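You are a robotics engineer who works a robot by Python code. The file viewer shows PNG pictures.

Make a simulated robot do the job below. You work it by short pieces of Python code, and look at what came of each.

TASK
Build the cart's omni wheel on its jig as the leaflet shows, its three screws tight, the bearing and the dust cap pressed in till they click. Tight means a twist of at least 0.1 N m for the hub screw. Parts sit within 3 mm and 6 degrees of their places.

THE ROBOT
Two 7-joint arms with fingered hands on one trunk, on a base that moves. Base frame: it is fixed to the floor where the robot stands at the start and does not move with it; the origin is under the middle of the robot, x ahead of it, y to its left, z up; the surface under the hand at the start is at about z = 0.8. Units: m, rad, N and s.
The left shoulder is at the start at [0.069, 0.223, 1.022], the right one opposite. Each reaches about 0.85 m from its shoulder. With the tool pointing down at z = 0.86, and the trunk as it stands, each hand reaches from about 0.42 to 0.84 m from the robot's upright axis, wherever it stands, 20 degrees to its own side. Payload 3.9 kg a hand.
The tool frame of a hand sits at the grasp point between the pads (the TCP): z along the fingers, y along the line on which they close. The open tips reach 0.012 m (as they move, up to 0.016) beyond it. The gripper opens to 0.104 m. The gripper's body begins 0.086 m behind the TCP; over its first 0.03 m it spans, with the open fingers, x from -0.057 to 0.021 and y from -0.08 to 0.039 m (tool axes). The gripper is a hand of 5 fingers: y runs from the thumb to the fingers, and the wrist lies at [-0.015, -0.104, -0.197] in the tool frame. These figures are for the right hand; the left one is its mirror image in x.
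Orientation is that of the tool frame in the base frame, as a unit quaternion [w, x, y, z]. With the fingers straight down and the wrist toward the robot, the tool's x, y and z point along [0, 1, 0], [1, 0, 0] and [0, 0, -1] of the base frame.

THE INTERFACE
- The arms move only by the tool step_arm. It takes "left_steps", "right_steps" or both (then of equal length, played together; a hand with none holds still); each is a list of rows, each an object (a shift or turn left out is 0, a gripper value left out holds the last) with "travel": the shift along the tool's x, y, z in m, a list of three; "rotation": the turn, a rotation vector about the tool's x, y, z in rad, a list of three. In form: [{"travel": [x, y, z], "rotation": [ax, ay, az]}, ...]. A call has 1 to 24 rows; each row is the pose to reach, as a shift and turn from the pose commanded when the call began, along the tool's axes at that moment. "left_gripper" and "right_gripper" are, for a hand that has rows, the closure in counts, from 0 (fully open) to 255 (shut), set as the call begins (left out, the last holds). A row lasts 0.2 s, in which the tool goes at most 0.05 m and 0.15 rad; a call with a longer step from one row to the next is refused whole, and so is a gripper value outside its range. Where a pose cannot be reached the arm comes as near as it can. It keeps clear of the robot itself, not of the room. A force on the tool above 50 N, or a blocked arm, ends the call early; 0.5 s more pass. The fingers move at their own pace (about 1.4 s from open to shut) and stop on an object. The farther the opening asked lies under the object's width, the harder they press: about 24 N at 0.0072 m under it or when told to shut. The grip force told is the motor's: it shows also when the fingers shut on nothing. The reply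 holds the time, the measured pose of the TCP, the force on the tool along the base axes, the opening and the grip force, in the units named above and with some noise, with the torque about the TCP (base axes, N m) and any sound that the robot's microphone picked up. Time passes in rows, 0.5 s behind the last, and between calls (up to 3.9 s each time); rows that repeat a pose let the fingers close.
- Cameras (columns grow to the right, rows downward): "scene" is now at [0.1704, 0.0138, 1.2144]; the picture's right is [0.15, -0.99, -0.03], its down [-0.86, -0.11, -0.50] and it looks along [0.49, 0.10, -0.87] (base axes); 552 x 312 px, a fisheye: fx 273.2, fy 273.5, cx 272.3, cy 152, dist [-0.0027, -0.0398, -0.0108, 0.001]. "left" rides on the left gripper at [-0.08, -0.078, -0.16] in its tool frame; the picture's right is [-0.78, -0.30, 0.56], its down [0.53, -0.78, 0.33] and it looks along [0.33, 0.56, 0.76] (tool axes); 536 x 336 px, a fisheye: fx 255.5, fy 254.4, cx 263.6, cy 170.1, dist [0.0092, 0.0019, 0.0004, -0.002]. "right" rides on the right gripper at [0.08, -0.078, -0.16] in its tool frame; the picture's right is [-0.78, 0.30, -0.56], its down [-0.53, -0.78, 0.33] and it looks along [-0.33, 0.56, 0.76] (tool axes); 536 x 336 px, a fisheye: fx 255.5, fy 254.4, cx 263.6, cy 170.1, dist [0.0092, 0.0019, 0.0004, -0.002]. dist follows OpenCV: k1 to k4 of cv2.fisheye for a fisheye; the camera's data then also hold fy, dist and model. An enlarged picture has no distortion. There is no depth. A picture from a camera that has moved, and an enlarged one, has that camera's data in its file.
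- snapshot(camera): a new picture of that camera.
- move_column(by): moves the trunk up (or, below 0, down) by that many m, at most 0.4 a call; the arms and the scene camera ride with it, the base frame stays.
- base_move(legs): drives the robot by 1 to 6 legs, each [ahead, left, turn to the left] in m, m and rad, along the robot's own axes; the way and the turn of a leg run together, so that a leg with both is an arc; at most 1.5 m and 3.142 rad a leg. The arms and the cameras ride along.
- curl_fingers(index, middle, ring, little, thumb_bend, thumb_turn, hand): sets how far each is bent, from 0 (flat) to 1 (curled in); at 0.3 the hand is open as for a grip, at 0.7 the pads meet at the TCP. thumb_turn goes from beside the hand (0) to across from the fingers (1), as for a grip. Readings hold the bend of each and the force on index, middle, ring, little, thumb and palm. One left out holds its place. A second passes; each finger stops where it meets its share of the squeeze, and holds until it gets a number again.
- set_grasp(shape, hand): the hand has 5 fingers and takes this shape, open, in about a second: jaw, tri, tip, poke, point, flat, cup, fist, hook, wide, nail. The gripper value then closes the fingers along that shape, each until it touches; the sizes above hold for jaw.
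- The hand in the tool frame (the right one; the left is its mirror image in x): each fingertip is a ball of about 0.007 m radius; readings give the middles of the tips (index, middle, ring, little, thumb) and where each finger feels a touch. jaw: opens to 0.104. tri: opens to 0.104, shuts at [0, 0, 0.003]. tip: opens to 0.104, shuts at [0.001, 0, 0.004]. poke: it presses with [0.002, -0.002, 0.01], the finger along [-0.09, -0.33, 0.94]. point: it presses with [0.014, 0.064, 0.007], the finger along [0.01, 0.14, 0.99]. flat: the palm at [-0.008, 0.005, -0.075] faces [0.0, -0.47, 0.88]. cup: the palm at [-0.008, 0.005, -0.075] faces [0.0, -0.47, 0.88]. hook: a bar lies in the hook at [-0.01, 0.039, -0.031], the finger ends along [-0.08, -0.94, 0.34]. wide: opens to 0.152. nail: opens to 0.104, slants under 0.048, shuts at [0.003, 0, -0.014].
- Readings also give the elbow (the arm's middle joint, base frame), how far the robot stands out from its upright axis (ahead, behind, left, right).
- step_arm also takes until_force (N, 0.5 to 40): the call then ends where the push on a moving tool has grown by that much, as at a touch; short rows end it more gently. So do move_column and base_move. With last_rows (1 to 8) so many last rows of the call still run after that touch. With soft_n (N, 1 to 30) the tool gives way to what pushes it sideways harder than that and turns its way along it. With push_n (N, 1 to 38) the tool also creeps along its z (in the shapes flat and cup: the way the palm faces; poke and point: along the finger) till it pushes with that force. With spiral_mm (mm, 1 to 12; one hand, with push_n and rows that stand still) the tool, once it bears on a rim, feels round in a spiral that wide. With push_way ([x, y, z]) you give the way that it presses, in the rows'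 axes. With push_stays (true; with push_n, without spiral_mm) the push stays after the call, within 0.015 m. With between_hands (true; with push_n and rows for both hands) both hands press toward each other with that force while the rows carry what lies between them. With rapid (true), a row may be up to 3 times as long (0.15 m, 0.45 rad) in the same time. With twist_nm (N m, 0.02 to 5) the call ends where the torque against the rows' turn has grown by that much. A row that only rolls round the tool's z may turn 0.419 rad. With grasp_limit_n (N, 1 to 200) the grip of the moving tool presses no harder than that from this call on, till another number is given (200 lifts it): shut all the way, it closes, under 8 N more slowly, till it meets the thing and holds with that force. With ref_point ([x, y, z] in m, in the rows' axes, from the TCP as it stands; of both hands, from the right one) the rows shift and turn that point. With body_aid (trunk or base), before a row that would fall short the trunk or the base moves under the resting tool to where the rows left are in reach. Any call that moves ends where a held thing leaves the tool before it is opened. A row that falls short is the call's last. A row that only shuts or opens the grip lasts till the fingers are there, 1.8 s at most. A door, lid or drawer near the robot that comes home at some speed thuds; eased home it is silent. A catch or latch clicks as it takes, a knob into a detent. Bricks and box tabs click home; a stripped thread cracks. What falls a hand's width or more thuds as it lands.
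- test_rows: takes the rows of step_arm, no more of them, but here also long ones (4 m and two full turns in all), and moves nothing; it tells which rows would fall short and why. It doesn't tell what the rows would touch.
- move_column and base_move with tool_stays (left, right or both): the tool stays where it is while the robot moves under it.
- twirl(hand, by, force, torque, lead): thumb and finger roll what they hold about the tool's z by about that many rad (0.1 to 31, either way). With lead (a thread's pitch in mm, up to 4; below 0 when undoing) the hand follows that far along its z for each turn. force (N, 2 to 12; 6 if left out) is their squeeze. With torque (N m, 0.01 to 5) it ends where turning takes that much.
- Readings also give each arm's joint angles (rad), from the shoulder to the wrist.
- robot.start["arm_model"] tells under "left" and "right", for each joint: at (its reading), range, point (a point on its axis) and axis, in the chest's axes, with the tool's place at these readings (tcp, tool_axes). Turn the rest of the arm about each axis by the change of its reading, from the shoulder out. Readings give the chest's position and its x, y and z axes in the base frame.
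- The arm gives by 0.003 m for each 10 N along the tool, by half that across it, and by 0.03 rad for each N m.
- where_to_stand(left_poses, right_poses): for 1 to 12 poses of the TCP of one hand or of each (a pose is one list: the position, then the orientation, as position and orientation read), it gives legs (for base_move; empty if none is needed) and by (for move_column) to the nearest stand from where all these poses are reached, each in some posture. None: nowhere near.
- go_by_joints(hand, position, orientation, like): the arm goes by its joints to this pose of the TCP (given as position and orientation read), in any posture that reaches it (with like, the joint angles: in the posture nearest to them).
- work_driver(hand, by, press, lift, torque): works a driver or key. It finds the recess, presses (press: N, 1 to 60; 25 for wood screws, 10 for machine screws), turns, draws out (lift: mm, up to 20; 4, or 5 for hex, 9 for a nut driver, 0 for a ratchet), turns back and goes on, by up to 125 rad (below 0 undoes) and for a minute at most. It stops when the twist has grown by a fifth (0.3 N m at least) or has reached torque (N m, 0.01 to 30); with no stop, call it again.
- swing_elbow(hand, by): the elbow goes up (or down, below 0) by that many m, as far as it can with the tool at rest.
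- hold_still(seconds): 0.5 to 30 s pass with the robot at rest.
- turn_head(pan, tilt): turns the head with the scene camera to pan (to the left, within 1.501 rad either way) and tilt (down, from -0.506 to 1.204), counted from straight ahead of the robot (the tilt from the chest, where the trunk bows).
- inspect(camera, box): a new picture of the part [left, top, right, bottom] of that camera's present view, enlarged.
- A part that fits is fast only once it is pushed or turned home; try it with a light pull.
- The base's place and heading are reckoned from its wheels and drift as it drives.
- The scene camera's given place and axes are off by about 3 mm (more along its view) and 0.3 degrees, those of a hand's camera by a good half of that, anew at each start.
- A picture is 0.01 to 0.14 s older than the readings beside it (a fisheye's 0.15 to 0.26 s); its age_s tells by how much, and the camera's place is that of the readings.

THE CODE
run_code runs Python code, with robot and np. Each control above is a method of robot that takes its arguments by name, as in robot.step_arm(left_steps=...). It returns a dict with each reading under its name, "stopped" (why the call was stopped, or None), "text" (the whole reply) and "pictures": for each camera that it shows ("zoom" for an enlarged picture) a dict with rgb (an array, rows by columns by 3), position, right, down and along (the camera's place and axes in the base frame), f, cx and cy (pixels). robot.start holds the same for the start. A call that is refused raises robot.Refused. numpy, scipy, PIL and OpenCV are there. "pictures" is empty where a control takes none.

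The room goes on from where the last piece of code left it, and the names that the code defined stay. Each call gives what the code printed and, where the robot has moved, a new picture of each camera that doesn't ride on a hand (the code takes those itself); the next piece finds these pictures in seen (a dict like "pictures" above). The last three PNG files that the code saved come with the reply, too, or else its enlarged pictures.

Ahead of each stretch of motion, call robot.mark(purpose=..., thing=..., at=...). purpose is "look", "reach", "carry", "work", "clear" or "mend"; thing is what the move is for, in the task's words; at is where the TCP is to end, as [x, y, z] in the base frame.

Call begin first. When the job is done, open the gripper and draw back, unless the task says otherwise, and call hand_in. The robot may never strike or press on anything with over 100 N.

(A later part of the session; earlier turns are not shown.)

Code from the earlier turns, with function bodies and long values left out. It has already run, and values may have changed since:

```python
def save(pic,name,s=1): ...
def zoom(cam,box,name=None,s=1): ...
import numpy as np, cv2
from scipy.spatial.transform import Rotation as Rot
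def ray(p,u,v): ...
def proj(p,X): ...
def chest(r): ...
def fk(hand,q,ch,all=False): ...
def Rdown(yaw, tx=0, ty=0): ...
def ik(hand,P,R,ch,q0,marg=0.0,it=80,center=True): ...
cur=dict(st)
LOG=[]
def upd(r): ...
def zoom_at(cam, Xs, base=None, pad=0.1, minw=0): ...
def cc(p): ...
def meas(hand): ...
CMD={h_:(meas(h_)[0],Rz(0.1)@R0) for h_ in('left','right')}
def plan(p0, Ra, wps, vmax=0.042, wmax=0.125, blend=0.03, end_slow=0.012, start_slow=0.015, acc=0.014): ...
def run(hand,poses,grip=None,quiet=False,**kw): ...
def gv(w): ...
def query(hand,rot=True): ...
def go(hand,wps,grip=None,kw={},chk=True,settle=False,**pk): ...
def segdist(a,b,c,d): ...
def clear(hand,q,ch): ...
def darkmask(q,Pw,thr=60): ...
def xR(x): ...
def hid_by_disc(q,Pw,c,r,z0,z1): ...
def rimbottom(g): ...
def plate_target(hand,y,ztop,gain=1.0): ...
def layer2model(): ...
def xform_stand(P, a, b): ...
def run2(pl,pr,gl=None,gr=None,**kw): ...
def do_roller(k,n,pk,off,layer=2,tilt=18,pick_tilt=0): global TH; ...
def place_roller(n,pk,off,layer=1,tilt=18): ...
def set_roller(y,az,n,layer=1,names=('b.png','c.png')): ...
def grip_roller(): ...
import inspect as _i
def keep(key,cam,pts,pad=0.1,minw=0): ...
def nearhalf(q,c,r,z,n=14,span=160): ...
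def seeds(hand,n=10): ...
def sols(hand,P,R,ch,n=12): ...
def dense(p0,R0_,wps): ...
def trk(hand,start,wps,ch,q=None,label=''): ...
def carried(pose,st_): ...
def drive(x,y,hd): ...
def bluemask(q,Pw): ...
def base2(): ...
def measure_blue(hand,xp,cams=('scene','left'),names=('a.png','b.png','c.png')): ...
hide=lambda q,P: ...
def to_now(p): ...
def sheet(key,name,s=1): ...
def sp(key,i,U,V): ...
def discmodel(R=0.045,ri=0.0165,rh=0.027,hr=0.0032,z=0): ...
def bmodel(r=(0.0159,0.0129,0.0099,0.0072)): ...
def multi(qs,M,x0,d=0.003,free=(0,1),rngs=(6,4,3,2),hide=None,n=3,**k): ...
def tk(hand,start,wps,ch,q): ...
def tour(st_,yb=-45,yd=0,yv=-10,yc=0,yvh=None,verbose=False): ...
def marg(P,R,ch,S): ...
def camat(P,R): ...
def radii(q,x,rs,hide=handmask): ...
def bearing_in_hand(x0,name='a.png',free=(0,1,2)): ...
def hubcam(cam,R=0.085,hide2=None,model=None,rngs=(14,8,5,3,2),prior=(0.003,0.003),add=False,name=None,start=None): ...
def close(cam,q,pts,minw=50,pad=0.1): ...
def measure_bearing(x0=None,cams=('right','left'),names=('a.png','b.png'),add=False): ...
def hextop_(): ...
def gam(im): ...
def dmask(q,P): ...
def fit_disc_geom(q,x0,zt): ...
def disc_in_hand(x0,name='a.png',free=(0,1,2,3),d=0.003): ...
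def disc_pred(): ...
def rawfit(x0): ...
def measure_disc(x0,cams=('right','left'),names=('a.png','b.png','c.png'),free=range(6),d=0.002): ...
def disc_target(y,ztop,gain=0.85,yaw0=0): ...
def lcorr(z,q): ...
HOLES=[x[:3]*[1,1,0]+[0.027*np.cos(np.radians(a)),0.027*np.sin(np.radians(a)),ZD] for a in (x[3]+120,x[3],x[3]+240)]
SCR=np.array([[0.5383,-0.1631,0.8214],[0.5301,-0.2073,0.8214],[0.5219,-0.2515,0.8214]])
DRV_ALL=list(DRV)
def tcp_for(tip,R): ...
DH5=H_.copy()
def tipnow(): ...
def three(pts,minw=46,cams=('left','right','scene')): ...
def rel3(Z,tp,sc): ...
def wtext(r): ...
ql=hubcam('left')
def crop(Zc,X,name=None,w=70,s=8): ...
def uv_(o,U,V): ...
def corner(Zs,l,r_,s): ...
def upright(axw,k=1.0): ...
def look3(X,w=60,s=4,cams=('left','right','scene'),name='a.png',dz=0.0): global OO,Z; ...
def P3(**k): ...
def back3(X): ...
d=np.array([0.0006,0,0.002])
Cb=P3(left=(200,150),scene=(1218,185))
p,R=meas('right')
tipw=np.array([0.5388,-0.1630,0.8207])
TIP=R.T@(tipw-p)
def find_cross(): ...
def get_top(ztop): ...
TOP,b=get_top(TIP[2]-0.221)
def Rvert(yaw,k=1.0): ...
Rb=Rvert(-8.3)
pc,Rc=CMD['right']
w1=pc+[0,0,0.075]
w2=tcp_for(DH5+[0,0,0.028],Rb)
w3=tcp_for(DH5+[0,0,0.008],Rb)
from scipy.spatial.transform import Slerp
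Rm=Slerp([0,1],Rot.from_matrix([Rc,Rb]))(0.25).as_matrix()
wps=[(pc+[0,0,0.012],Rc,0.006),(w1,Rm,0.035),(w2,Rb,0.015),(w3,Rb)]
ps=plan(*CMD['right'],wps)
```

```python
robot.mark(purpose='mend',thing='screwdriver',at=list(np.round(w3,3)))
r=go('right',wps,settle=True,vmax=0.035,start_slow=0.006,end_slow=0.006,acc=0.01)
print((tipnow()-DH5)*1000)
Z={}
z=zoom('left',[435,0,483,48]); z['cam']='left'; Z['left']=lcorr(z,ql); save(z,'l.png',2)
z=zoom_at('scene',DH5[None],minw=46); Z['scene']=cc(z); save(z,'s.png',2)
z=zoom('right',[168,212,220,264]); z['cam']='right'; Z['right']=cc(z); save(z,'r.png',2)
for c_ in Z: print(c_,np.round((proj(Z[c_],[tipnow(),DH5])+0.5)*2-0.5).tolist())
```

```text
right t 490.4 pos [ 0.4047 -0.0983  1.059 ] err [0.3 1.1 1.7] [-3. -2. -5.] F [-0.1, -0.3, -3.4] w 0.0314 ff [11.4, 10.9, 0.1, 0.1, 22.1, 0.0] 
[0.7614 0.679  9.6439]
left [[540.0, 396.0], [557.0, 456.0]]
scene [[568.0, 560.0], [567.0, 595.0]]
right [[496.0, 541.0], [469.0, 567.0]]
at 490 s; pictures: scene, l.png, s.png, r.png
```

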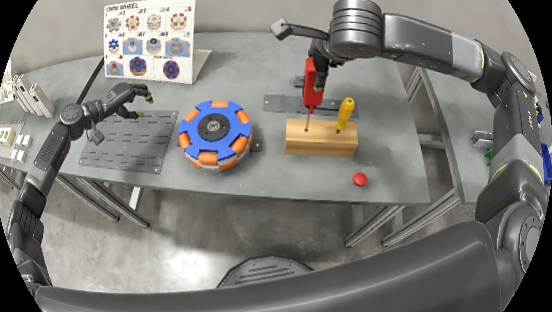

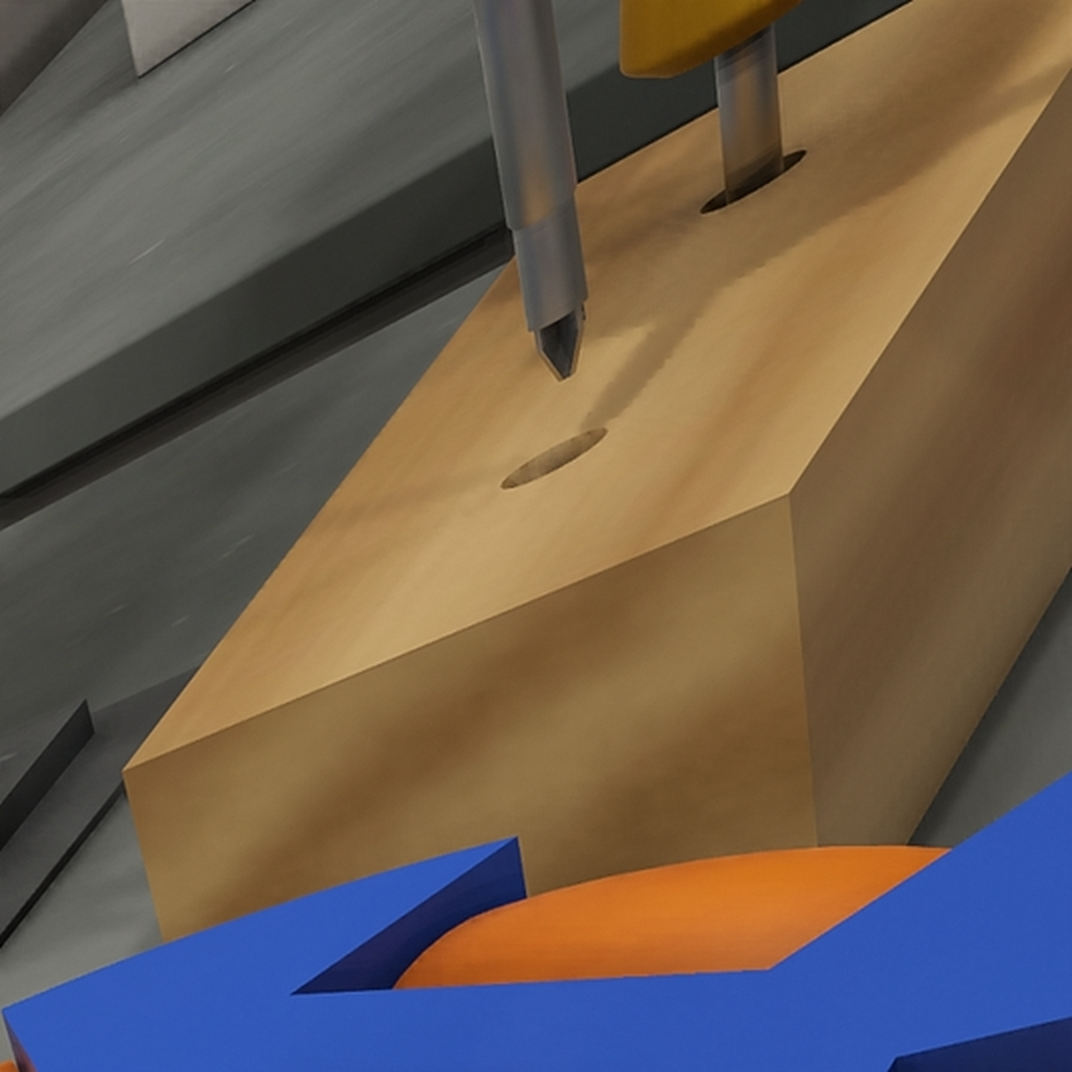

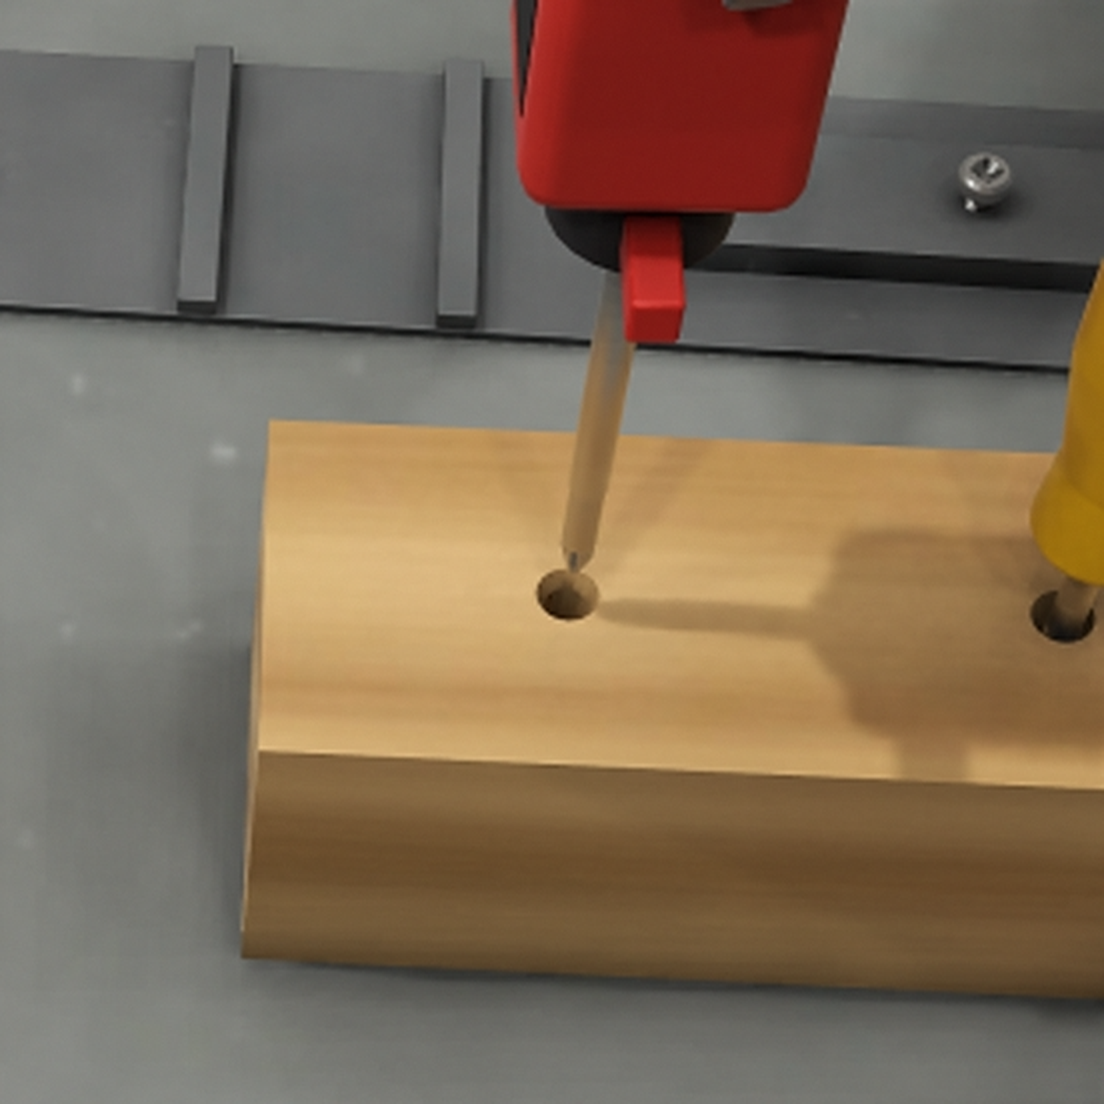

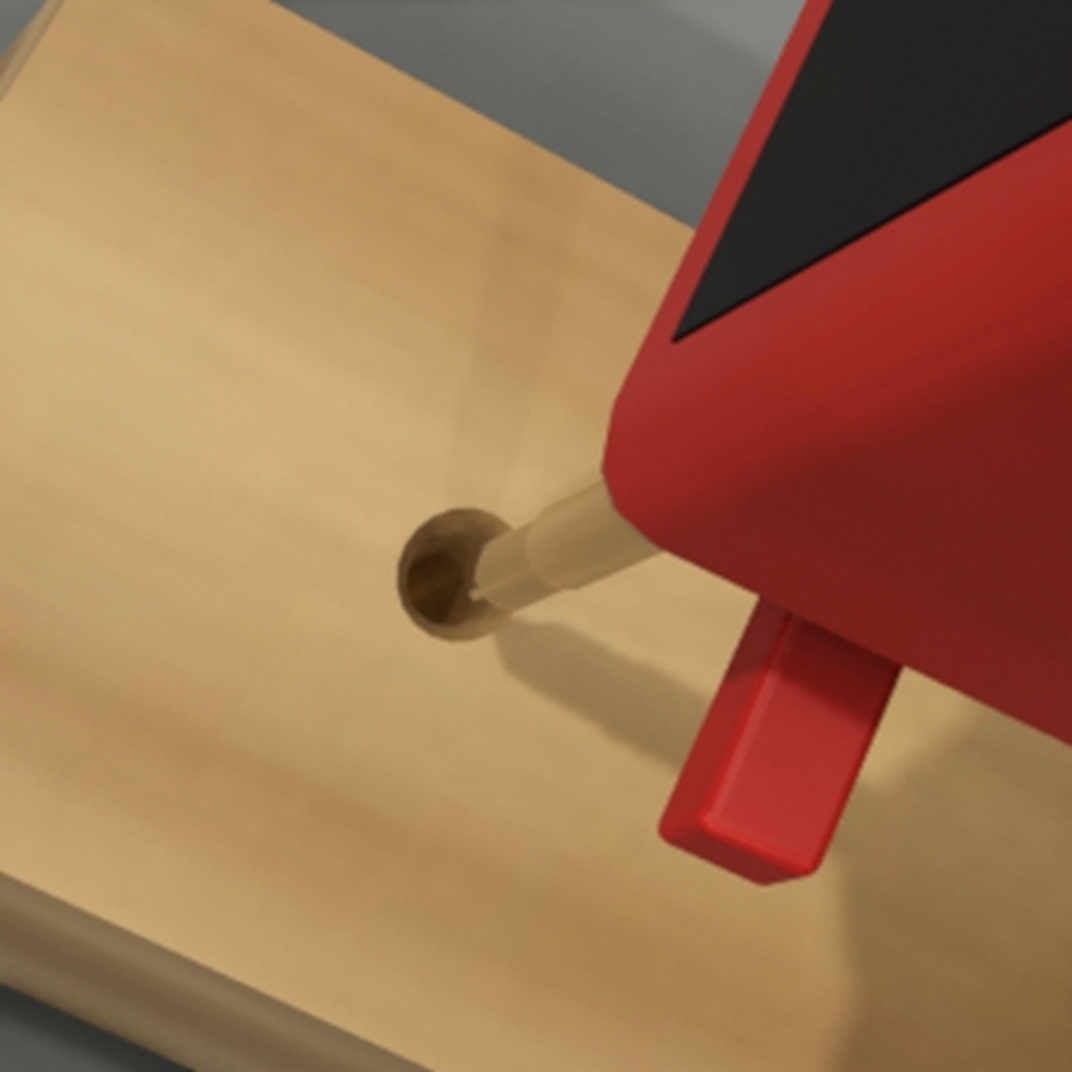

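```python
T_,S_=rel3(Z,{'left':(566,378),'right':(485,584),'scene':(573,573)},{'left':(555,458),'right':(462,574),'scene':(568,594)})
pc,Rc=CMD['right']; d=S_-T_
w1=pc+[d[0]*0.8,d[1],d[2]+0.002]; w2=pc+[d[0]*0.8,d[1],d[2]-0.060]
robot.mark(purpose='mend',thing='screwdriver',at=list(np.round(w2-[0,0,0.006],3)))
r=go('right',[(w1,Rc,0.003),(w2,Rc)],vmax=0.014,start_slow=0.004,end_slow=0.006,acc=0.004,chk=False)
if not r['stopped'] and cur['right_ft_force'][2]<-1.5:
    r=run('right',[(w2-[0,0,0.002*k],Rc) for k in range(1,6)],until_force=2.5)
CMD['right']=query('right'); print(CMD['right'][0],cur['right_ft_force'])
```

```text
tip [ 0.4013 -0.0937  0.8806] [0.52 0.45 0.09] target [ 0.4035 -0.0942  0.8703] [0.33 0.63 0.46] 
 rel [-2.26  0.45 10.23] tip in tool [-0.004  -0.0025  0.1785]
right t 492.3 pos [ 0.4052 -0.1002  0.986 ] err [-1.  -0.3 -1.1] [-4. -4. -5.] F [1.1, 0.2, -2.4] w 0.0314 ff [11.5, 10.7, 0.0, 0.0, 22.0, 0.0] 
right t 493.6 pos [ 0.4053 -0.0988  0.9845] err [0. 0. 0.] [-3. -2. -5.] F [-0.6, -0.4, -2.4] w 0.0315 ff [11.9, 10.3, 0.1, 0.0, 22.1, 0.1] STOP:stopped in row 4 (right hand): the force on the tool changed by as much as was asked; the commanded pose now lies on the row's line, as far along as t
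[ 0.4065 -0.0995  0.9835] [-0.6, -0.4, -2.4]
at 494 s; pictures: scene
```

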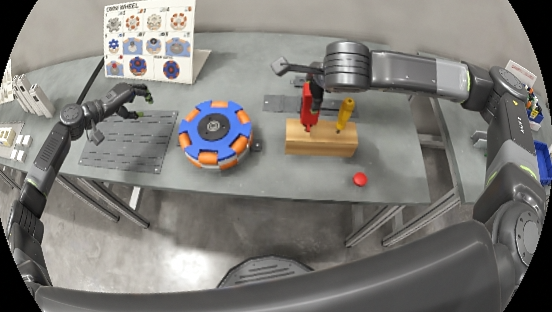

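```python
DRV=list(DRV_ALL); ch=chest(cur)
shapes={}
for L in LOG:
    for hd in('left','right'):
        if hd+'_shape' in L: shapes.setdefault((hd,L[hd+'_shape']),[]).append((L[hd+'_grip_width'],L[hd+'_fingertips']))
for k,v in shapes.items():
    print(k,len(v)); 
    if k[1] in('tip','nail'):
        v=sorted(v,key=lambda t:t[0]); 
        for t in (v[0],v[len(v)//2],v[-1]): print('   ',t)
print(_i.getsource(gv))
q0=np.array(cur['right_joint angles']); qU=q0.copy(); qU[4]+=np.pi; qU[5]*=-1; qU[6]+=np.pi
qU2=np.array([0.8,0.6,-0.9,1.3,0.8,-0.8,1.2])
for nm,P_ in (('scr0',SCR[0]),('scr2',SCR[2]),('hole0',HOLES[0]+[0,0,0.016]),('hole1',HOLES[1]+[0,0,0.016])):
    print(nm)
    for yaw in range(-120,150,15):
        out=[]
        for qi in (q0,qU,qU2):
            q,e,m=ik('right',P_+[0,0,0.002],Rdown(yaw),ch,qi,marg=0.05)
            out.append('%s m%.2f c%.3f %s'%('ok' if e<1e-3 else '--',m,clear('right',q,ch),np.round(q[[0,2,4,5,6]],1)) if e<1e-3 else '--')
        print('  ',yaw,' | '.join(out))
```

```text
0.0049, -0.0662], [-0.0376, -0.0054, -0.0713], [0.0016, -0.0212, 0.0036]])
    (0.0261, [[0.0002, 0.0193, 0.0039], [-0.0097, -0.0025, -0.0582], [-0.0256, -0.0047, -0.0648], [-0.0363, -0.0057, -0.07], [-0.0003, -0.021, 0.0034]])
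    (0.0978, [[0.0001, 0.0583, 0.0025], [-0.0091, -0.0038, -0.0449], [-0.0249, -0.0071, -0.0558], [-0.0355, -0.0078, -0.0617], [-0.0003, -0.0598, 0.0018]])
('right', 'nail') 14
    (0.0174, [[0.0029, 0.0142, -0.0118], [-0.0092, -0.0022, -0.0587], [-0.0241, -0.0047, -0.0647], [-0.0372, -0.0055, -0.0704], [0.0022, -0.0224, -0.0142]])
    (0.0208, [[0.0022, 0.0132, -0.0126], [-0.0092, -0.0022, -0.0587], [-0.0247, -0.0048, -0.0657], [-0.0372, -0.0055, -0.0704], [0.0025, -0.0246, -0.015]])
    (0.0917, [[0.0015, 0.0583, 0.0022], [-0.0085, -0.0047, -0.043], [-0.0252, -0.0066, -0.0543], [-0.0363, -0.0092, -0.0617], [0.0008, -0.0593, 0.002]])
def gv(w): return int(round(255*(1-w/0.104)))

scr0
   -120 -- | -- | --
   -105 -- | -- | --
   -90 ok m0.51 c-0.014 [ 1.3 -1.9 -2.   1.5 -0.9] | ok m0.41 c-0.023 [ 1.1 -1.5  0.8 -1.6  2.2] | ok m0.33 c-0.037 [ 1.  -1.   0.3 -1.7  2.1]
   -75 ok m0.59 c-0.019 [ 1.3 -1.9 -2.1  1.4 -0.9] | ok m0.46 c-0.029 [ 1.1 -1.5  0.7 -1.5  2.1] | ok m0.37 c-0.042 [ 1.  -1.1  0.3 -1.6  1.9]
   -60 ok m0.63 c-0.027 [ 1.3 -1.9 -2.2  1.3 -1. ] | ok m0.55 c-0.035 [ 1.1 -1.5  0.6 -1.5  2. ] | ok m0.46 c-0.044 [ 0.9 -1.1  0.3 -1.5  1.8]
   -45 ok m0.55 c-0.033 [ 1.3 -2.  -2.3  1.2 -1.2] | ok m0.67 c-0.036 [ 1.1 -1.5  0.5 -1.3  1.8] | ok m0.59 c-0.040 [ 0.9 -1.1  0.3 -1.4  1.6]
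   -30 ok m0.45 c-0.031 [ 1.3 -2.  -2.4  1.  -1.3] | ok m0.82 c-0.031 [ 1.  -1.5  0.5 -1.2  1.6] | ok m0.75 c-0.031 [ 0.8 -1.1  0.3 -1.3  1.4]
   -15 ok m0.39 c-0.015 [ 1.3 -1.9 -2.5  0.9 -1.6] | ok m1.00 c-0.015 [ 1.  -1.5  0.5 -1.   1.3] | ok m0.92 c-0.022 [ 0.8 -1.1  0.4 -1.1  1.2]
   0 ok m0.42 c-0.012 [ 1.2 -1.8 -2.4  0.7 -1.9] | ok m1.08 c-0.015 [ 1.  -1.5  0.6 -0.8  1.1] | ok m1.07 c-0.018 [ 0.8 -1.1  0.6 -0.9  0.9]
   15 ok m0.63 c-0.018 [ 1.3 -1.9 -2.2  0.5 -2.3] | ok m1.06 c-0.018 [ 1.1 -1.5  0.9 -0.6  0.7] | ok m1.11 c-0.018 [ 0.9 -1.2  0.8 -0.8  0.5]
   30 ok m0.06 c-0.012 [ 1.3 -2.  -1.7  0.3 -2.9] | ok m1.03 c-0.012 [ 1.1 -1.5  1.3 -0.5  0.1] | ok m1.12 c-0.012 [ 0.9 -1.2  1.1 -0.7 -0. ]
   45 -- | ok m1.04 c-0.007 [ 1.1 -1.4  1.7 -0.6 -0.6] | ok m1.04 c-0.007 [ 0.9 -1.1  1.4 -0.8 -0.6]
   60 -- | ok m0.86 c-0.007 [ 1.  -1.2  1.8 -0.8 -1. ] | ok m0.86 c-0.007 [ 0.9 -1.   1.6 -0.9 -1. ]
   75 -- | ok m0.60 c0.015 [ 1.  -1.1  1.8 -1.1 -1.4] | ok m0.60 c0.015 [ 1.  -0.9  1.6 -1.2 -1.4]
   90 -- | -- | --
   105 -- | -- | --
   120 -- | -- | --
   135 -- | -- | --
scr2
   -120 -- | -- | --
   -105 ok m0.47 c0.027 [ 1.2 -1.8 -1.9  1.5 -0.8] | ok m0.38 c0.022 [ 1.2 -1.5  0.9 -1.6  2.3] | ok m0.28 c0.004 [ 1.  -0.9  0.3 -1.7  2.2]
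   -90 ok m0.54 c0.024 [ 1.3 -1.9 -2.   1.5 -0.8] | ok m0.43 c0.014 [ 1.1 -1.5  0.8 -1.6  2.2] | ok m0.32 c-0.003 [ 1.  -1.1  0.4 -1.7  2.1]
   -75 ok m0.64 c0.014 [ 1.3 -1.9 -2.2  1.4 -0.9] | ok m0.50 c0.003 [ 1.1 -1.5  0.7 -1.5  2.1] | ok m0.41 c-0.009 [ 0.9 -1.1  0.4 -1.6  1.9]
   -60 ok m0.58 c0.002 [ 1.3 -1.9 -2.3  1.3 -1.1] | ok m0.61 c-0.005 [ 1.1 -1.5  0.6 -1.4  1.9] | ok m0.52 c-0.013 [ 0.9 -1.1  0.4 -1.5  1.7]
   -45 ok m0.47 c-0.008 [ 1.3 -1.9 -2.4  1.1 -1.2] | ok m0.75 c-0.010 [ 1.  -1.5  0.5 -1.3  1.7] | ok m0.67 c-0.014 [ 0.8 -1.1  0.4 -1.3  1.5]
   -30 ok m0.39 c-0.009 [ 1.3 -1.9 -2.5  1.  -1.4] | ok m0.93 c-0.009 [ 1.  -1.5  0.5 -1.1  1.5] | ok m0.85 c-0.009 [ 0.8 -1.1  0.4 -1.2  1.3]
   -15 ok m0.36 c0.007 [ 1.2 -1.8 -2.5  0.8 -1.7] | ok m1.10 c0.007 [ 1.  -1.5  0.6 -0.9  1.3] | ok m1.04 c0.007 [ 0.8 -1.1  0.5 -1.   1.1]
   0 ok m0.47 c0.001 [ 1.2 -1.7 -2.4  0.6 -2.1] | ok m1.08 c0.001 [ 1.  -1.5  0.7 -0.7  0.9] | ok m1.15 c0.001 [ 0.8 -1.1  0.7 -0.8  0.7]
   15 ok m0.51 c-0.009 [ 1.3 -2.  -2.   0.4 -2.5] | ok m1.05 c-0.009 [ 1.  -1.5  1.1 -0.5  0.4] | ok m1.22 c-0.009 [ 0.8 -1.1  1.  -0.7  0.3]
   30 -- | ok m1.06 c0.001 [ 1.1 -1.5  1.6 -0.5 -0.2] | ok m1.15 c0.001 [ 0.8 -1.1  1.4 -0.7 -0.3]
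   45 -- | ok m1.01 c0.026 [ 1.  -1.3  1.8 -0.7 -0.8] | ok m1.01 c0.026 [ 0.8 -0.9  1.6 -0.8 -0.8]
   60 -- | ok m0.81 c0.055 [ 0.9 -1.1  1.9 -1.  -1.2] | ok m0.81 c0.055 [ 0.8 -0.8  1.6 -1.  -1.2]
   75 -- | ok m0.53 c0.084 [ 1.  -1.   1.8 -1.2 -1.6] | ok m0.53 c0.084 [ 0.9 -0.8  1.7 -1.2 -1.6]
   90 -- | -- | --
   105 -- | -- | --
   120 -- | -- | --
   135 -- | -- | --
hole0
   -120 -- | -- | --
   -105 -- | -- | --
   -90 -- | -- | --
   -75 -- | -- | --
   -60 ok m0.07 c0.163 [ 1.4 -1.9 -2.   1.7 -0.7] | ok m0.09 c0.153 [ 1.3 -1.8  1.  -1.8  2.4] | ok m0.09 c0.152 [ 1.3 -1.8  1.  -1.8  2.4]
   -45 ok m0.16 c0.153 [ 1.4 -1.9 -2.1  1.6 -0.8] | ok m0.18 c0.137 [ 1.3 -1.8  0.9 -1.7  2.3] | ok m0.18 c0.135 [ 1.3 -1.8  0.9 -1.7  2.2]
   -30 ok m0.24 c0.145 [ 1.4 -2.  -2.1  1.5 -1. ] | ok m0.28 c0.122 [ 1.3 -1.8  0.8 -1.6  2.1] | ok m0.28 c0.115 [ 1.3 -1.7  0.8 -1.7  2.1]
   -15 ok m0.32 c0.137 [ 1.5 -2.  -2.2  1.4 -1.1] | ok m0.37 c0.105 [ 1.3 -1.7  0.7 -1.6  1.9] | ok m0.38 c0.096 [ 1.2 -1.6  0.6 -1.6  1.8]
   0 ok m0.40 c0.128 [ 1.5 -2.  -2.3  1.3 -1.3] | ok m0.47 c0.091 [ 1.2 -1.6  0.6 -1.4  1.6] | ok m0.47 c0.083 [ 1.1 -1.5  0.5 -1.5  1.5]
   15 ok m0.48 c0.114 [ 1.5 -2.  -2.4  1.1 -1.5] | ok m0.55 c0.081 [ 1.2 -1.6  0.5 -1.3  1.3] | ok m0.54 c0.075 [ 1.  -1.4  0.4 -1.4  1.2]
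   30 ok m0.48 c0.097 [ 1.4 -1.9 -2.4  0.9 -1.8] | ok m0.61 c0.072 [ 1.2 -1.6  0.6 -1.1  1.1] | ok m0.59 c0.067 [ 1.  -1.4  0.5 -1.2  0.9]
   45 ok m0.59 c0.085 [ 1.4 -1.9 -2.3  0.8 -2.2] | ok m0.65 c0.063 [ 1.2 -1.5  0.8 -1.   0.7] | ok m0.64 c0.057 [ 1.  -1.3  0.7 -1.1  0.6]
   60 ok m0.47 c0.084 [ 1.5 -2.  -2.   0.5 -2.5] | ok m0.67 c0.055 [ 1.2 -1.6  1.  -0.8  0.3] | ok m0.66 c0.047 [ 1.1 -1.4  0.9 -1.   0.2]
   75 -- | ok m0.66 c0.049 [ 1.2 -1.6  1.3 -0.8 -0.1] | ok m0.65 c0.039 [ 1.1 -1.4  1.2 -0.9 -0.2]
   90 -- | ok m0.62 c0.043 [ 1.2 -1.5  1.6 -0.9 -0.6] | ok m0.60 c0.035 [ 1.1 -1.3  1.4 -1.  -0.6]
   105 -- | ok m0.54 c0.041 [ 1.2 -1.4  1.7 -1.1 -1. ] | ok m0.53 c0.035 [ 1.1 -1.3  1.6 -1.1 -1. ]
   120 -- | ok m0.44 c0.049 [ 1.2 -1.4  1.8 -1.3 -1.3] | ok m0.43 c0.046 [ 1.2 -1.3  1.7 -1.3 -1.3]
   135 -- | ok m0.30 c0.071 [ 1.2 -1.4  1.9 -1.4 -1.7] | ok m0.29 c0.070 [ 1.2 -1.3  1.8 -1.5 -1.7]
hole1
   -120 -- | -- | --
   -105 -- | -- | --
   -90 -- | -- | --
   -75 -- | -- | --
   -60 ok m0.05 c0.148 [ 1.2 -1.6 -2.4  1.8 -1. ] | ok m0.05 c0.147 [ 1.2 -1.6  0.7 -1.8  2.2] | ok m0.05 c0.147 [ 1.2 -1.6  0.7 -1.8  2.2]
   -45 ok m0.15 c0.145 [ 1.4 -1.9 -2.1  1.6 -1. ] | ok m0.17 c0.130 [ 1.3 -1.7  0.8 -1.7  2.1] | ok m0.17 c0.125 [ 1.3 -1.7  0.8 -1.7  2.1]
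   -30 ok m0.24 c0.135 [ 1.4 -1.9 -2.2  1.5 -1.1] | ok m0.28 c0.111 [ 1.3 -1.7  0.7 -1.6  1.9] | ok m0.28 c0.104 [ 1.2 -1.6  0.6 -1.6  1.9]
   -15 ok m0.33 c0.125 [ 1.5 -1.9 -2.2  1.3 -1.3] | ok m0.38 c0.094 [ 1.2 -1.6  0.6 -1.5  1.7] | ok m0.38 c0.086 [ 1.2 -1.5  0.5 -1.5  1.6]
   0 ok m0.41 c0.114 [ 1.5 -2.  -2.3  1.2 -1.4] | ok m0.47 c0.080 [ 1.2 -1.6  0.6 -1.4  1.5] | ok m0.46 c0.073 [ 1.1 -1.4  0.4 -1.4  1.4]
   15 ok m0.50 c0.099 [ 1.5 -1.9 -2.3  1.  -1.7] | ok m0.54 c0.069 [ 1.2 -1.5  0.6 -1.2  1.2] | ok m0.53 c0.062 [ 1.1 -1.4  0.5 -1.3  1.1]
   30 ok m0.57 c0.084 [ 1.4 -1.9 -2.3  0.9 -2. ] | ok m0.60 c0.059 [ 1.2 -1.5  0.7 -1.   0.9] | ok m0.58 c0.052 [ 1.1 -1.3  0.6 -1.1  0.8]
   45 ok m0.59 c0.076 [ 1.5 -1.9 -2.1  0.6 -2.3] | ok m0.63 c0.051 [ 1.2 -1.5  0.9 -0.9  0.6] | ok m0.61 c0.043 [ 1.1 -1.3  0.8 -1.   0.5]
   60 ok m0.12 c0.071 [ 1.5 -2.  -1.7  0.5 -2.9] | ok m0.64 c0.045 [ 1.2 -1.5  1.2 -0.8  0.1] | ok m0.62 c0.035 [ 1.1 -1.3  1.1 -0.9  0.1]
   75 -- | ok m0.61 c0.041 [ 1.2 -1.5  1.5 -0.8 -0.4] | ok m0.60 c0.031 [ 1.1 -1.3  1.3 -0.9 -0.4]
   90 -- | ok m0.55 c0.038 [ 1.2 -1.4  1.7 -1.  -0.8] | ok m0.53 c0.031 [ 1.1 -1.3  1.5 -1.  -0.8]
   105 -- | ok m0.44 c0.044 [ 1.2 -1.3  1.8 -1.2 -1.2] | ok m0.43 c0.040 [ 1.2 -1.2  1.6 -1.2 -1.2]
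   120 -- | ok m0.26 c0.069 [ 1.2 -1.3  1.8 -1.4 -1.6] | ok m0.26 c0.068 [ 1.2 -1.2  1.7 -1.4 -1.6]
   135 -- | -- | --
at 494 s; pictures: none, as the robot has not moved
```

```python
res=[]
for yaw in range(-120,45,15):
    row=[]
    for ty in (-40,-30,-20,-10,0,10,20,30,40):
        ms=[];cs=[];ok=True
        for k in range(3):
            q,e,m=ik('right',SCR[k]+[0,0,0.002],Rdown(yaw,0,ty),ch,q0,marg=0.05,it=50)
            if e>1e-3: ok=False;break
            ms.append(m);cs.append(clear('right',q,ch))
        row.append('%4.2f/%4.0f'%(min(ms),min(cs)*1000) if ok else '    --   ')
    print('%5d'%yaw,' '.join(row))
print(Rdown(-90,0,20)[:,2])
P,T,pts,ax=fk('right',q0,ch,True); print(np.round(pts,3))
```

```text
-120     --        --        --        --        --        --    0.43/ -29 0.43/ -48 0.42/ -72
 -105     --        --        --        --        --    0.47/ -21 0.49/ -37 0.51/ -55 0.45/ -76
  -90     --        --        --        --    0.50/ -15 0.55/ -27 0.54/ -50 0.40/ -68 0.26/ -63
  -75     --        --        --    0.49/ -14 0.58/ -19 0.56/ -37 0.40/ -60 0.23/ -71 0.05/ -56
  -60     --        --    0.36/ -20 0.61/ -18 0.57/ -27 0.44/ -44 0.27/ -56 0.06/ -60     --   
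  -45     --    0.30/ -26 0.62/ -23 0.56/ -25 0.47/ -33 0.34/ -39 0.17/ -44     --        --   
  -30 0.41/ -45 0.55/ -34 0.51/ -33 0.46/ -32 0.39/ -31 0.30/ -25 0.18/ -42 0.05/ -39 0.10/ -16
  -15 0.43/ -57 0.41/ -48 0.39/ -42 0.37/ -33 0.36/ -15 0.34/ -22 0.32/ -20 0.41/  -1 0.59/   6
    0 0.25/ -65 0.26/ -60 0.28/ -44 0.34/ -20 0.41/ -12 0.53/  -6 0.32/  11 0.16/  18 0.26/  27
   15 0.05/ -70 0.10/ -61 0.22/ -39 0.39/ -27 0.51/ -18     --        --        --        --   
   30     --        --    0.27/ -55 0.39/ -38     --        --        --        --        --   
[ 0.342   0.     -0.9397]
[[-0.034 -0.104  1.261]
 [-0.028 -0.174  1.261]
 [ 0.039 -0.244  1.248]
 [ 0.209 -0.396  1.213]
 [ 0.251 -0.307  1.2  ]
 [ 0.299 -0.108  1.182]
 [ 0.332 -0.111  1.138]]
at 494 s; pictures: none, as the robot has not moved
```

```python
def clear2(hand,q,ch,detail=False):
    P,T,pts,ax=fk(hand,q,ch,True); s=1
    parts={'fore':(pts[3],pts[5],0.05),'wrist':(pts[5],pts[6],0.045),'palm':(pts[6],P+T@[-0.015,-0.02,-0.08],0.05),'cam':(P+T@[0.08,-0.078,-0.16],P+T@[0.04,-0.09,-0.17],0.03),'fing':(P+T@[-0.01,0.0,-0.06],P+T@[0,0,-0.025],0.045)}
    d={k:min(segdist(a,b,c,d_)-r-r2 for c,d_,r2 in DRV) for k,(a,b,r) in parts.items()}
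    k=min(d,key=d.get); return (d[k],k) if detail else d[k]
qUU=np.array([1.0,0.7,-1.1,0.7,1.8,-1.1,-1.4])
for yaw in (70,74,78,82,86):
    s_=''
    for k in range(3):
        q,e,m=ik('right',SCR[k]+[0,0,0.0015],Rdown(yaw),ch,qUU,marg=0.03,it=60); c_,nm=clear2('right',q,ch,True); s_+=' | e%.4f m%.2f q4 %.2f c%.0f %s'%(e,m,q[3],c_*1000,nm)
    print(yaw,s_)
pc,Rc=CMD['right']; up=pc+[0,0,0.075]
qs0,e,m=ik('right',up,Rc,ch,q0,it=20,center=False); print(qs0,e)
for tz in (0.90,0.95,1.0,1.05):
  for ty_ in (-0.163,-0.21):
    Pg=np.array([0.538,ty_,tz]); qg,e,m=ik('right',Pg,Rdown(80),ch,np.array([1.3,0.8,-1.4,1.2,1.6,-1.1,-1.3]),marg=0.05,it=30,center=False)
    out=[]
    for t in np.linspace(0,1,21):
        q=qs0+(qg-qs0)*t; P,T=fk('right',q,ch); out.append((clear2('right',q,ch),P))
    Ps=np.array([o[1] for o in out]); dline=max(np.linalg.norm(np.cross(P-up,Pg-up))/np.linalg.norm(Pg-up) for P in Ps)
    print(tz,ty_,'qg',np.round(qg,2),'e',round(e,4),'minclear',np.round([o[0] for o in out[::2]],3),'off line',round(dline,3),'zmin',Ps[:,2].min().round(3),'max',Ps.max(0).round(2))
```

```text
70  | e0.0000 m0.70 q4 0.73 c7 cam | e0.0000 m0.68 q4 0.72 c36 cam | e0.0000 m0.63 q4 0.67 c74 cam
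74  | e0.0000 m0.62 q4 0.65 c14 cam | e0.0000 m0.60 q4 0.64 c43 cam | e0.0000 m0.55 q4 0.58 c82 cam
78  | e0.0000 m0.53 q4 0.56 c21 cam | e0.0000 m0.51 q4 0.55 c51 cam | e0.0000 m0.44 q4 0.48 c88 fing
82  | e0.0000 m0.42 q4 0.45 c28 cam | e0.0000 m0.40 q4 0.43 c59 cam | e0.0000 m0.29 q4 0.33 c88 fing
86  | e0.0000 m0.24 q4 0.27 c36 cam | e0.0000 m0.19 q4 0.22 c67 cam | e0.0027 m0.12 q4 0.16 c85 fing
[ 1.4996  0.895  -1.5034  2.1467 -2.2316  1.5061 -1.6392] 1.5648158856807358e-16
0.9 -0.163 qg [ 1.18  0.62 -1.29  0.82  1.94 -1.16 -1.33] e 0.0 minclear [-0.004  0.008  0.054  0.096  0.119  0.128  0.128  0.129  0.088  0.056  0.057] off line 0.3 zmin 0.9 max [0.71 0.08 1.24]
0.9 -0.21 qg [ 1.18  0.65 -1.28  0.73  1.98 -1.23 -1.44] e 0.0 minclear [-0.004  0.006  0.052  0.095  0.124  0.138  0.143  0.143  0.113  0.085  0.085] off line 0.31 zmin 0.899 max [0.72 0.07 1.24]
0.95 -0.163 qg [ 1.25  0.67 -1.29  0.92  1.93 -1.21 -1.23] e 0.0 minclear [-0.004  0.011  0.06   0.106  0.133  0.145  0.147  0.146  0.103  0.083  0.078] off line 0.305 zmin 0.949 max [0.71 0.08 1.26]
0.95 -0.21 qg [ 1.25  0.71 -1.28  0.84  1.97 -1.27 -1.34] e 0.0 minclear [-0.004  0.009  0.058  0.105  0.137  0.154  0.16   0.164  0.125  0.106  0.088] off line 0.313 zmin 0.947 max [0.71 0.07 1.26]
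1.0 -0.163 qg [ 1.32  0.7  -1.28  0.98  1.93 -1.27 -1.15] e 0.0 minclear [-0.004  0.014  0.067  0.118  0.15   0.163  0.169  0.164  0.126  0.117  0.078] off line 0.312 zmin 0.997 max [0.7  0.08 1.29]
1.0 -0.21 qg [ 1.33  0.75 -1.27  0.91  1.96 -1.33 -1.26] e 0.0 minclear [-0.004  0.013  0.065  0.117  0.153  0.172  0.181  0.181  0.145  0.135  0.093] off line 0.318 zmin 0.995 max [0.71 0.07 1.29]
1.05 -0.163 qg [ 1.41  0.72 -1.27  1.01  1.93 -1.34 -1.09] e 0.0 minclear [-0.004  0.018  0.076  0.131  0.168  0.183  0.192  0.183  0.155  0.151  0.09 ] off line 0.313 zmin 1.045 max [0.7  0.08 1.32]
1.05 -0.21 qg [ 1.41  0.76 -1.27  0.93  1.96 -1.4  -1.19] e 0.0 minclear [-0.004  0.016  0.074  0.13   0.171  0.191  0.203  0.202  0.172  0.171  0.113] off line 0.321 zmin 1.043 max [0.71 0.07 1.32]
at 494 s; pictures: none, as the robot has not moved
```

```python
for dz in (0.075,0.10):
  up=pc+[0,0,dz]; qs0,e,m=ik('right',up,Rc,ch,q0,it=20,center=False)
  for Pg in ([0.538,-0.163,0.90],[0.538,-0.163,0.95],[0.53,-0.163,1.0]):
    Pg=np.array(Pg); qg,e,m=ik('right',Pg,Rdown(79),ch,np.array([1.35,0.65,-1.45,0.9,-1.1,1.15,1.8]),marg=0.05,it=30,center=False)
    out=[]
    for t in np.linspace(0,1,21):
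        q=qs0+(qg-qs0)*t; P,T=fk('right',q,ch); out.append((clear2('right',q,ch),P))
    Ps=np.array([o[1] for o in out]); dline=max(np.linalg.norm(np.cross(P-up,Pg-up))/np.linalg.norm(Pg-up) for P in Ps)
    print(dz,Pg,'qg',np.round(qg,2),'e',round(e,4),'clear',np.round([o[0] for o in out[::2]],3),'off line',round(dline,3),'zmin',Ps[:,2].min().round(3))
    if dz==0.075 and Pg[2]==0.95: print(np.round(Ps[::2],3)); qW=qg.copy()
R79=Rdown(79)
for yh in (85,95,105):
    print('hub yaw',yh); Rh_=Rdown(yh); q=qW.copy(); st0=(np.array([0.538,-0.163,0.95]),R79)
    for k in range(3):
        b=SCR[k]+[0,0,0.0015]; wp=[(b+[0,0,0.03],R79),(b,R79)] if k==0 else [(np.array([0.50,0.08,0.96]),Rh_),(b+[0.01,0.03,0.11],R79),(b+[0,0,0.03],R79),(b,R79)]
        q=trk('right',st0,wp,ch,q,'screw%d'%k)
        c_=HOLES[k]+[0,0,0.045]; d_=HOLES[k]+[0,0,0.008]
        q=trk('right',(b,R79),[(b+[0,0,0.03],R79),(b+[0.01,0.03,0.11],R79),(np.array([0.50,0.08,0.96]),Rh_),(c_,Rh_),(d_,Rh_)],ch,q,'hole%d'%k); st0=(c_,Rh_)
DRV=DRV_ALL[1:]; Rd=Rdown(81.7)
q=trk('right',st0,[(np.array([0.43,0.05,1.07]),Rd),(np.array([0.404,-0.094,1.07]),Rd),(np.array([0.404,-0.094,0.984]),Rd)],ch,q,'driver')
for yh in (82,95,105):
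    trk('right',(np.array([0.404,-0.094,0.984]),Rd),[(np.array([0.404,-0.094,1.10]),Rd),(HOLES[0]+[0,0,0.21],Rdown(yh)),(HOLES[0]+[0,0,0.18],Rdown(yh))],ch,q,'drive %d'%yh)
DRV=list(DRV_ALL)
```

```text
0.075 [ 0.538 -0.163  0.9  ] qg [ 1.24  0.64 -1.46  0.84 -1.07  1.09  1.81] e 0.0 clear [-0.004 -0.017 -0.017 -0.006  0.002  0.009  0.021  0.035  0.05   0.061  0.055] off line 0.047 zmin 0.9
0.075 [ 0.538 -0.163  0.95 ] qg [ 1.32  0.69 -1.46  0.94 -1.08  1.14  1.9 ] e 0.0 clear [-0.004 -0.014 -0.012 -0.002  0.008  0.014  0.023  0.035  0.049  0.067  0.078] off line 0.041 zmin 0.95
[[ 0.407 -0.1    1.058]
 [ 0.425 -0.091  1.046]
 [ 0.447 -0.087  1.036]
 [ 0.471 -0.09   1.027]
 [ 0.494 -0.099  1.016]
 [ 0.514 -0.114  1.003]
 [ 0.527 -0.131  0.989]
 [ 0.533 -0.146  0.974]
 [ 0.535 -0.157  0.962]
 [ 0.535 -0.163  0.953]
 [ 0.538 -0.163  0.95 ]]
0.075 [ 0.53  -0.163  1.   ] qg [ 1.4   0.75 -1.47  1.06 -1.09  1.18  2.01] e 0.0 clear [-0.004 -0.011 -0.008  0.002  0.014  0.021  0.028  0.038  0.051  0.063  0.071] off line 0.036 zmin 0.997
0.1 [ 0.538 -0.163  0.9  ] qg [ 1.24  0.64 -1.46  0.84 -1.07  1.09  1.81] e 0.0 clear [0.021 0.006 0.    0.004 0.01  0.014 0.023 0.036 0.051 0.063 0.055] off line 0.053 zmin 0.9
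0.1 [ 0.538 -0.163  0.95 ] qg [ 1.32  0.69 -1.46  0.94 -1.08  1.14  1.9 ] e 0.0 clear [0.021 0.009 0.006 0.01  0.017 0.02  0.026 0.036 0.05  0.067 0.078] off line 0.047 zmin 0.95
0.1 [ 0.53  -0.163  1.   ] qg [ 1.4   0.75 -1.47  1.06 -1.09  1.18  2.01] e 0.0 clear [0.021 0.012 0.011 0.016 0.024 0.029 0.034 0.042 0.053 0.063 0.071] off line 0.041 zmin 1.0
hub yaw 85
   right screw0 maxerr 0.0000 minmarg 0.50 minclear 0.023 end [ 1.12  0.49 -1.42  0.54 -1.02  1.08  1.59] [ 0.25 -0.29  1.13]
   right hole0 maxerr 0.0000 minmarg 0.31 minclear 0.027 end [ 1.33  0.22 -1.74  1.27 -1.44  0.69  2.66] [ 0.29 -0.2   1.18]
   right screw1 maxerr 0.0000 minmarg 0.39 minclear 0.039 end [ 1.11  0.55 -1.42  0.52 -0.98  1.13  1.52] [ 0.24 -0.31  1.14]
   right hole1 maxerr 0.0000 minmarg 0.53 minclear 0.039 end [ 1.3   0.17 -1.67  1.03 -1.31  0.78  2.42] [ 0.29 -0.18  1.17]
   right screw2 maxerr 0.0000 minmarg 0.41 minclear 0.039 end [ 1.11  0.59 -1.41  0.45 -0.95  1.19  1.42] [ 0.24 -0.32  1.14]
   right hole2 maxerr 0.0000 minmarg 0.42 minclear 0.032 end [ 1.32  0.32 -1.73  1.29 -1.38  0.71  2.55] [ 0.28 -0.23  1.18]
hub yaw 95
   right screw0 maxerr 0.0000 minmarg 0.50 minclear 0.023 end [ 1.12  0.49 -1.42  0.54 -1.02  1.08  1.59] [ 0.25 -0.29  1.13]
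   right hole0 maxerr 0.0000 minmarg 0.59 minclear 0.027 end [ 1.29  0.19 -1.67  1.17 -1.32  0.81  2.35] [ 0.29 -0.19  1.17]
   right screw1 maxerr 0.0000 minmarg 0.49 minclear 0.041 end [ 1.11  0.55 -1.41  0.52 -0.99  1.13  1.52] [ 0.24 -0.31  1.14]
   right hole1 maxerr 0.0000 minmarg 0.52 minclear 0.041 end [ 1.28  0.11 -1.6   0.9  -1.22  0.92  2.14] [ 0.29 -0.16  1.16]
   right screw2 maxerr 0.0000 minmarg 0.41 minclear 0.042 end [ 1.11  0.59 -1.4   0.45 -0.96  1.19  1.42] [ 0.24 -0.32  1.14]
   right hole2 maxerr 0.0000 minmarg 0.58 minclear 0.030 end [ 1.29  0.29 -1.65  1.19 -1.27  0.85  2.26] [ 0.28 -0.22  1.17]
hub yaw 105
   right screw0 maxerr 0.0000 minmarg 0.50 minclear 0.023 end [ 1.12  0.49 -1.42  0.54 -1.02  1.08  1.59] [ 0.25 -0.29  1.13]
   right hole0 maxerr 0.0000 minmarg 0.54 minclear 0.027 end [ 1.27  0.14 -1.61  1.05 -1.23  0.95  2.09] [ 0.28 -0.17  1.16]
   right screw1 maxerr 0.0000 minmarg 0.49 minclear 0.045 end [ 1.11  0.55 -1.41  0.52 -0.99  1.13  1.52] [ 0.24 -0.31  1.13]
   right hole1 maxerr 0.0000 minmarg 0.44 minclear 0.045 end [ 1.27  0.04 -1.56  0.74 -1.16  1.07  1.88] [ 0.28 -0.14  1.16]
   right screw2 maxerr 0.0000 minmarg 0.41 minclear 0.046 end [ 1.11  0.59 -1.4   0.45 -0.96  1.19  1.42] [ 0.24 -0.32  1.14]
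   right hole2 maxerr 0.0000 minmarg 0.58 minclear 0.031 end [ 1.27  0.24 -1.6   1.07 -1.2   0.99  2.02] [ 0.28 -0.2   1.16]
   right driver maxerr 0.0000 minmarg 0.32 minclear 0.037 end [ 1.44  0.96 -1.64  1.73 -1.25  0.89  2.39] [ 0.19 -0.41  1.23]
   right drive 82 maxerr 0.0000 minmarg 0.11 minclear 0.061 end [ 1.63  0.29 -1.65  1.45 -1.36  0.89  2.89] [ 0.3  -0.22  1.28]
   right drive 95 maxerr 0.0000 minmarg 0.40 minclear 0.061 end [ 1.59  0.25 -1.58  1.33 -1.21  1.01  2.54] [ 0.3  -0.21  1.27]
   right drive 105 maxerr 0.0000 minmarg 0.49 minclear 0.061 end [ 1.56  0.2  -1.55  1.22 -1.12  1.12  2.3 ] [ 0.3  -0.19  1.26]
at 494 s; pictures: none, as the robot has not moved
```

```python
pc,Rc=CMD['right']
mid=np.array([0.465,-0.105,1.085])
robot.mark(purpose='clear',thing='screwdriver',at=list(mid))
r=run('right',[(pc,Rc)],grip=gv(0.060))
r=go('right',[(pc+[0,0,0.09],Rc,0.03),(mid,Rc)],vmax=0.04,start_slow=0.012,end_slow=0.02)
q1=np.array(cur['right_joint angles']); Pg=np.array([0.538,-0.163,0.92])
qg,e,m=ik('right',Pg,R79,chest(cur),np.array([1.3,0.68,-1.46,0.9,-1.08,1.12,1.85]),marg=0.05,it=30,center=False)
print(np.round([clear2('right',q1+(qg-q1)*t,chest(cur)) for t in np.linspace(0,1,11)],3),qg)
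zoom('scene',[280,75,345,140],'a.png',2)
```

```text
right t 495.3 pos [ 0.4051 -0.0992  0.9845] err [-1.4  0.3  1. ] [-2. -2. -5.] F [-0.3, 0.1, 0.1] w 0.0612 ff [0.0, 0.0, 0.0, 0.0, 0.0, 0.1] 
right t 497.0 pos [ 0.4651 -0.1064  1.0862] err [ 0.1 -1.4  1.2] [-2.  0. -5.] F [1.0, -0.3, -0.2] w 0.0612 ff [0.0, 0.0, 0.1, 0.1, 0.0, 0.0] 
[0.041 0.035 0.036 0.041 0.041 0.042 0.046 0.053 0.062 0.073 0.071] [ 1.2717  0.6636 -1.4627  0.8822 -1.0723  1.1086  1.8482]
at 497 s; pictures: scene, a.png
```

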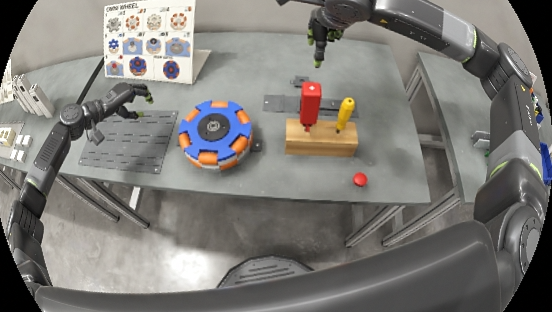

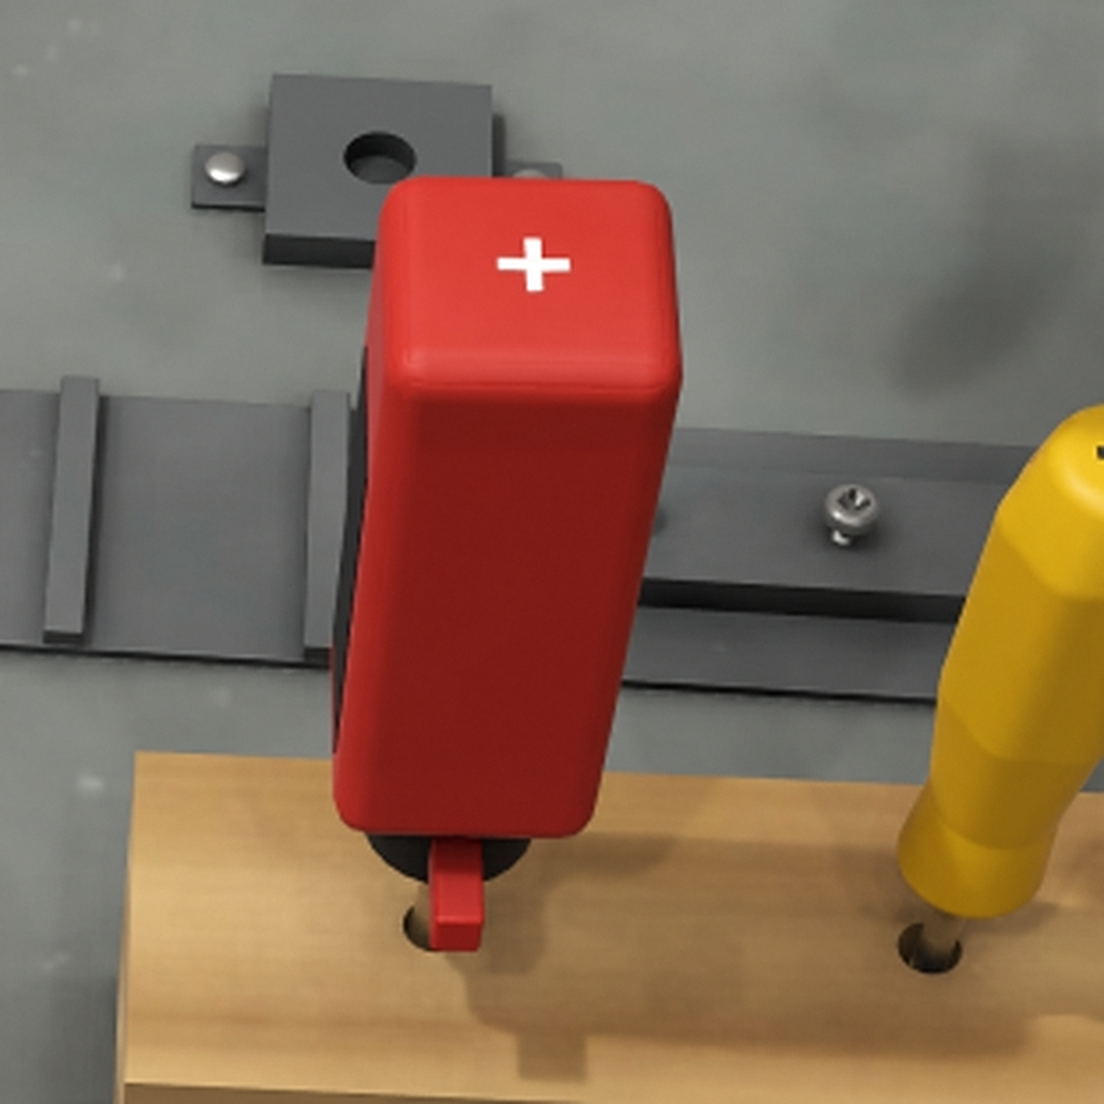

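```python
Pg=np.array([0.538,-0.163,0.98])
qg,e,m=ik('right',Pg,R79,chest(cur),np.array([1.37,0.72,-1.46,1.0,-1.08,1.16,1.95]),marg=0.05,it=30,center=False)
qq=Rot.from_matrix(R79).as_quat()
robot.mark(purpose='reach',thing='first screw',at=[0.538,-0.163,0.823])
r=upd(robot.go_by_joints(hand='right',position=list(map(float,Pg)),orientation=[float(qq[3]),float(qq[0]),float(qq[1]),float(qq[2])],like=list(map(float,qg))))
print(r['stopped'],cur['clock'],cur['right_position'],cur['right_joint angles'],cur['right_elbow'],qg)
r=upd(robot.set_grasp(shape='tip',hand='right'))
CMD['right']=query('right'); print(CMD['right'])
```

```text
None 501.8 [0.5376, -0.1637, 0.979] [1.365, 0.717, -1.45, 0.981, -1.096, 1.175, 1.953] [0.242, -0.3531, 1.2119] [ 1.3731  0.7141 -1.4664  0.9777 -1.0851  1.1702  1.9514]
(array([ 0.5382, -0.163 ,  0.98  ]), array([[-0.9816,  0.1908,  0.    ],
       [ 0.1908,  0.9816,  0.    ],
       [ 0.    ,  0.    , -1.    ]]))
at 503 s; pictures: scene
```

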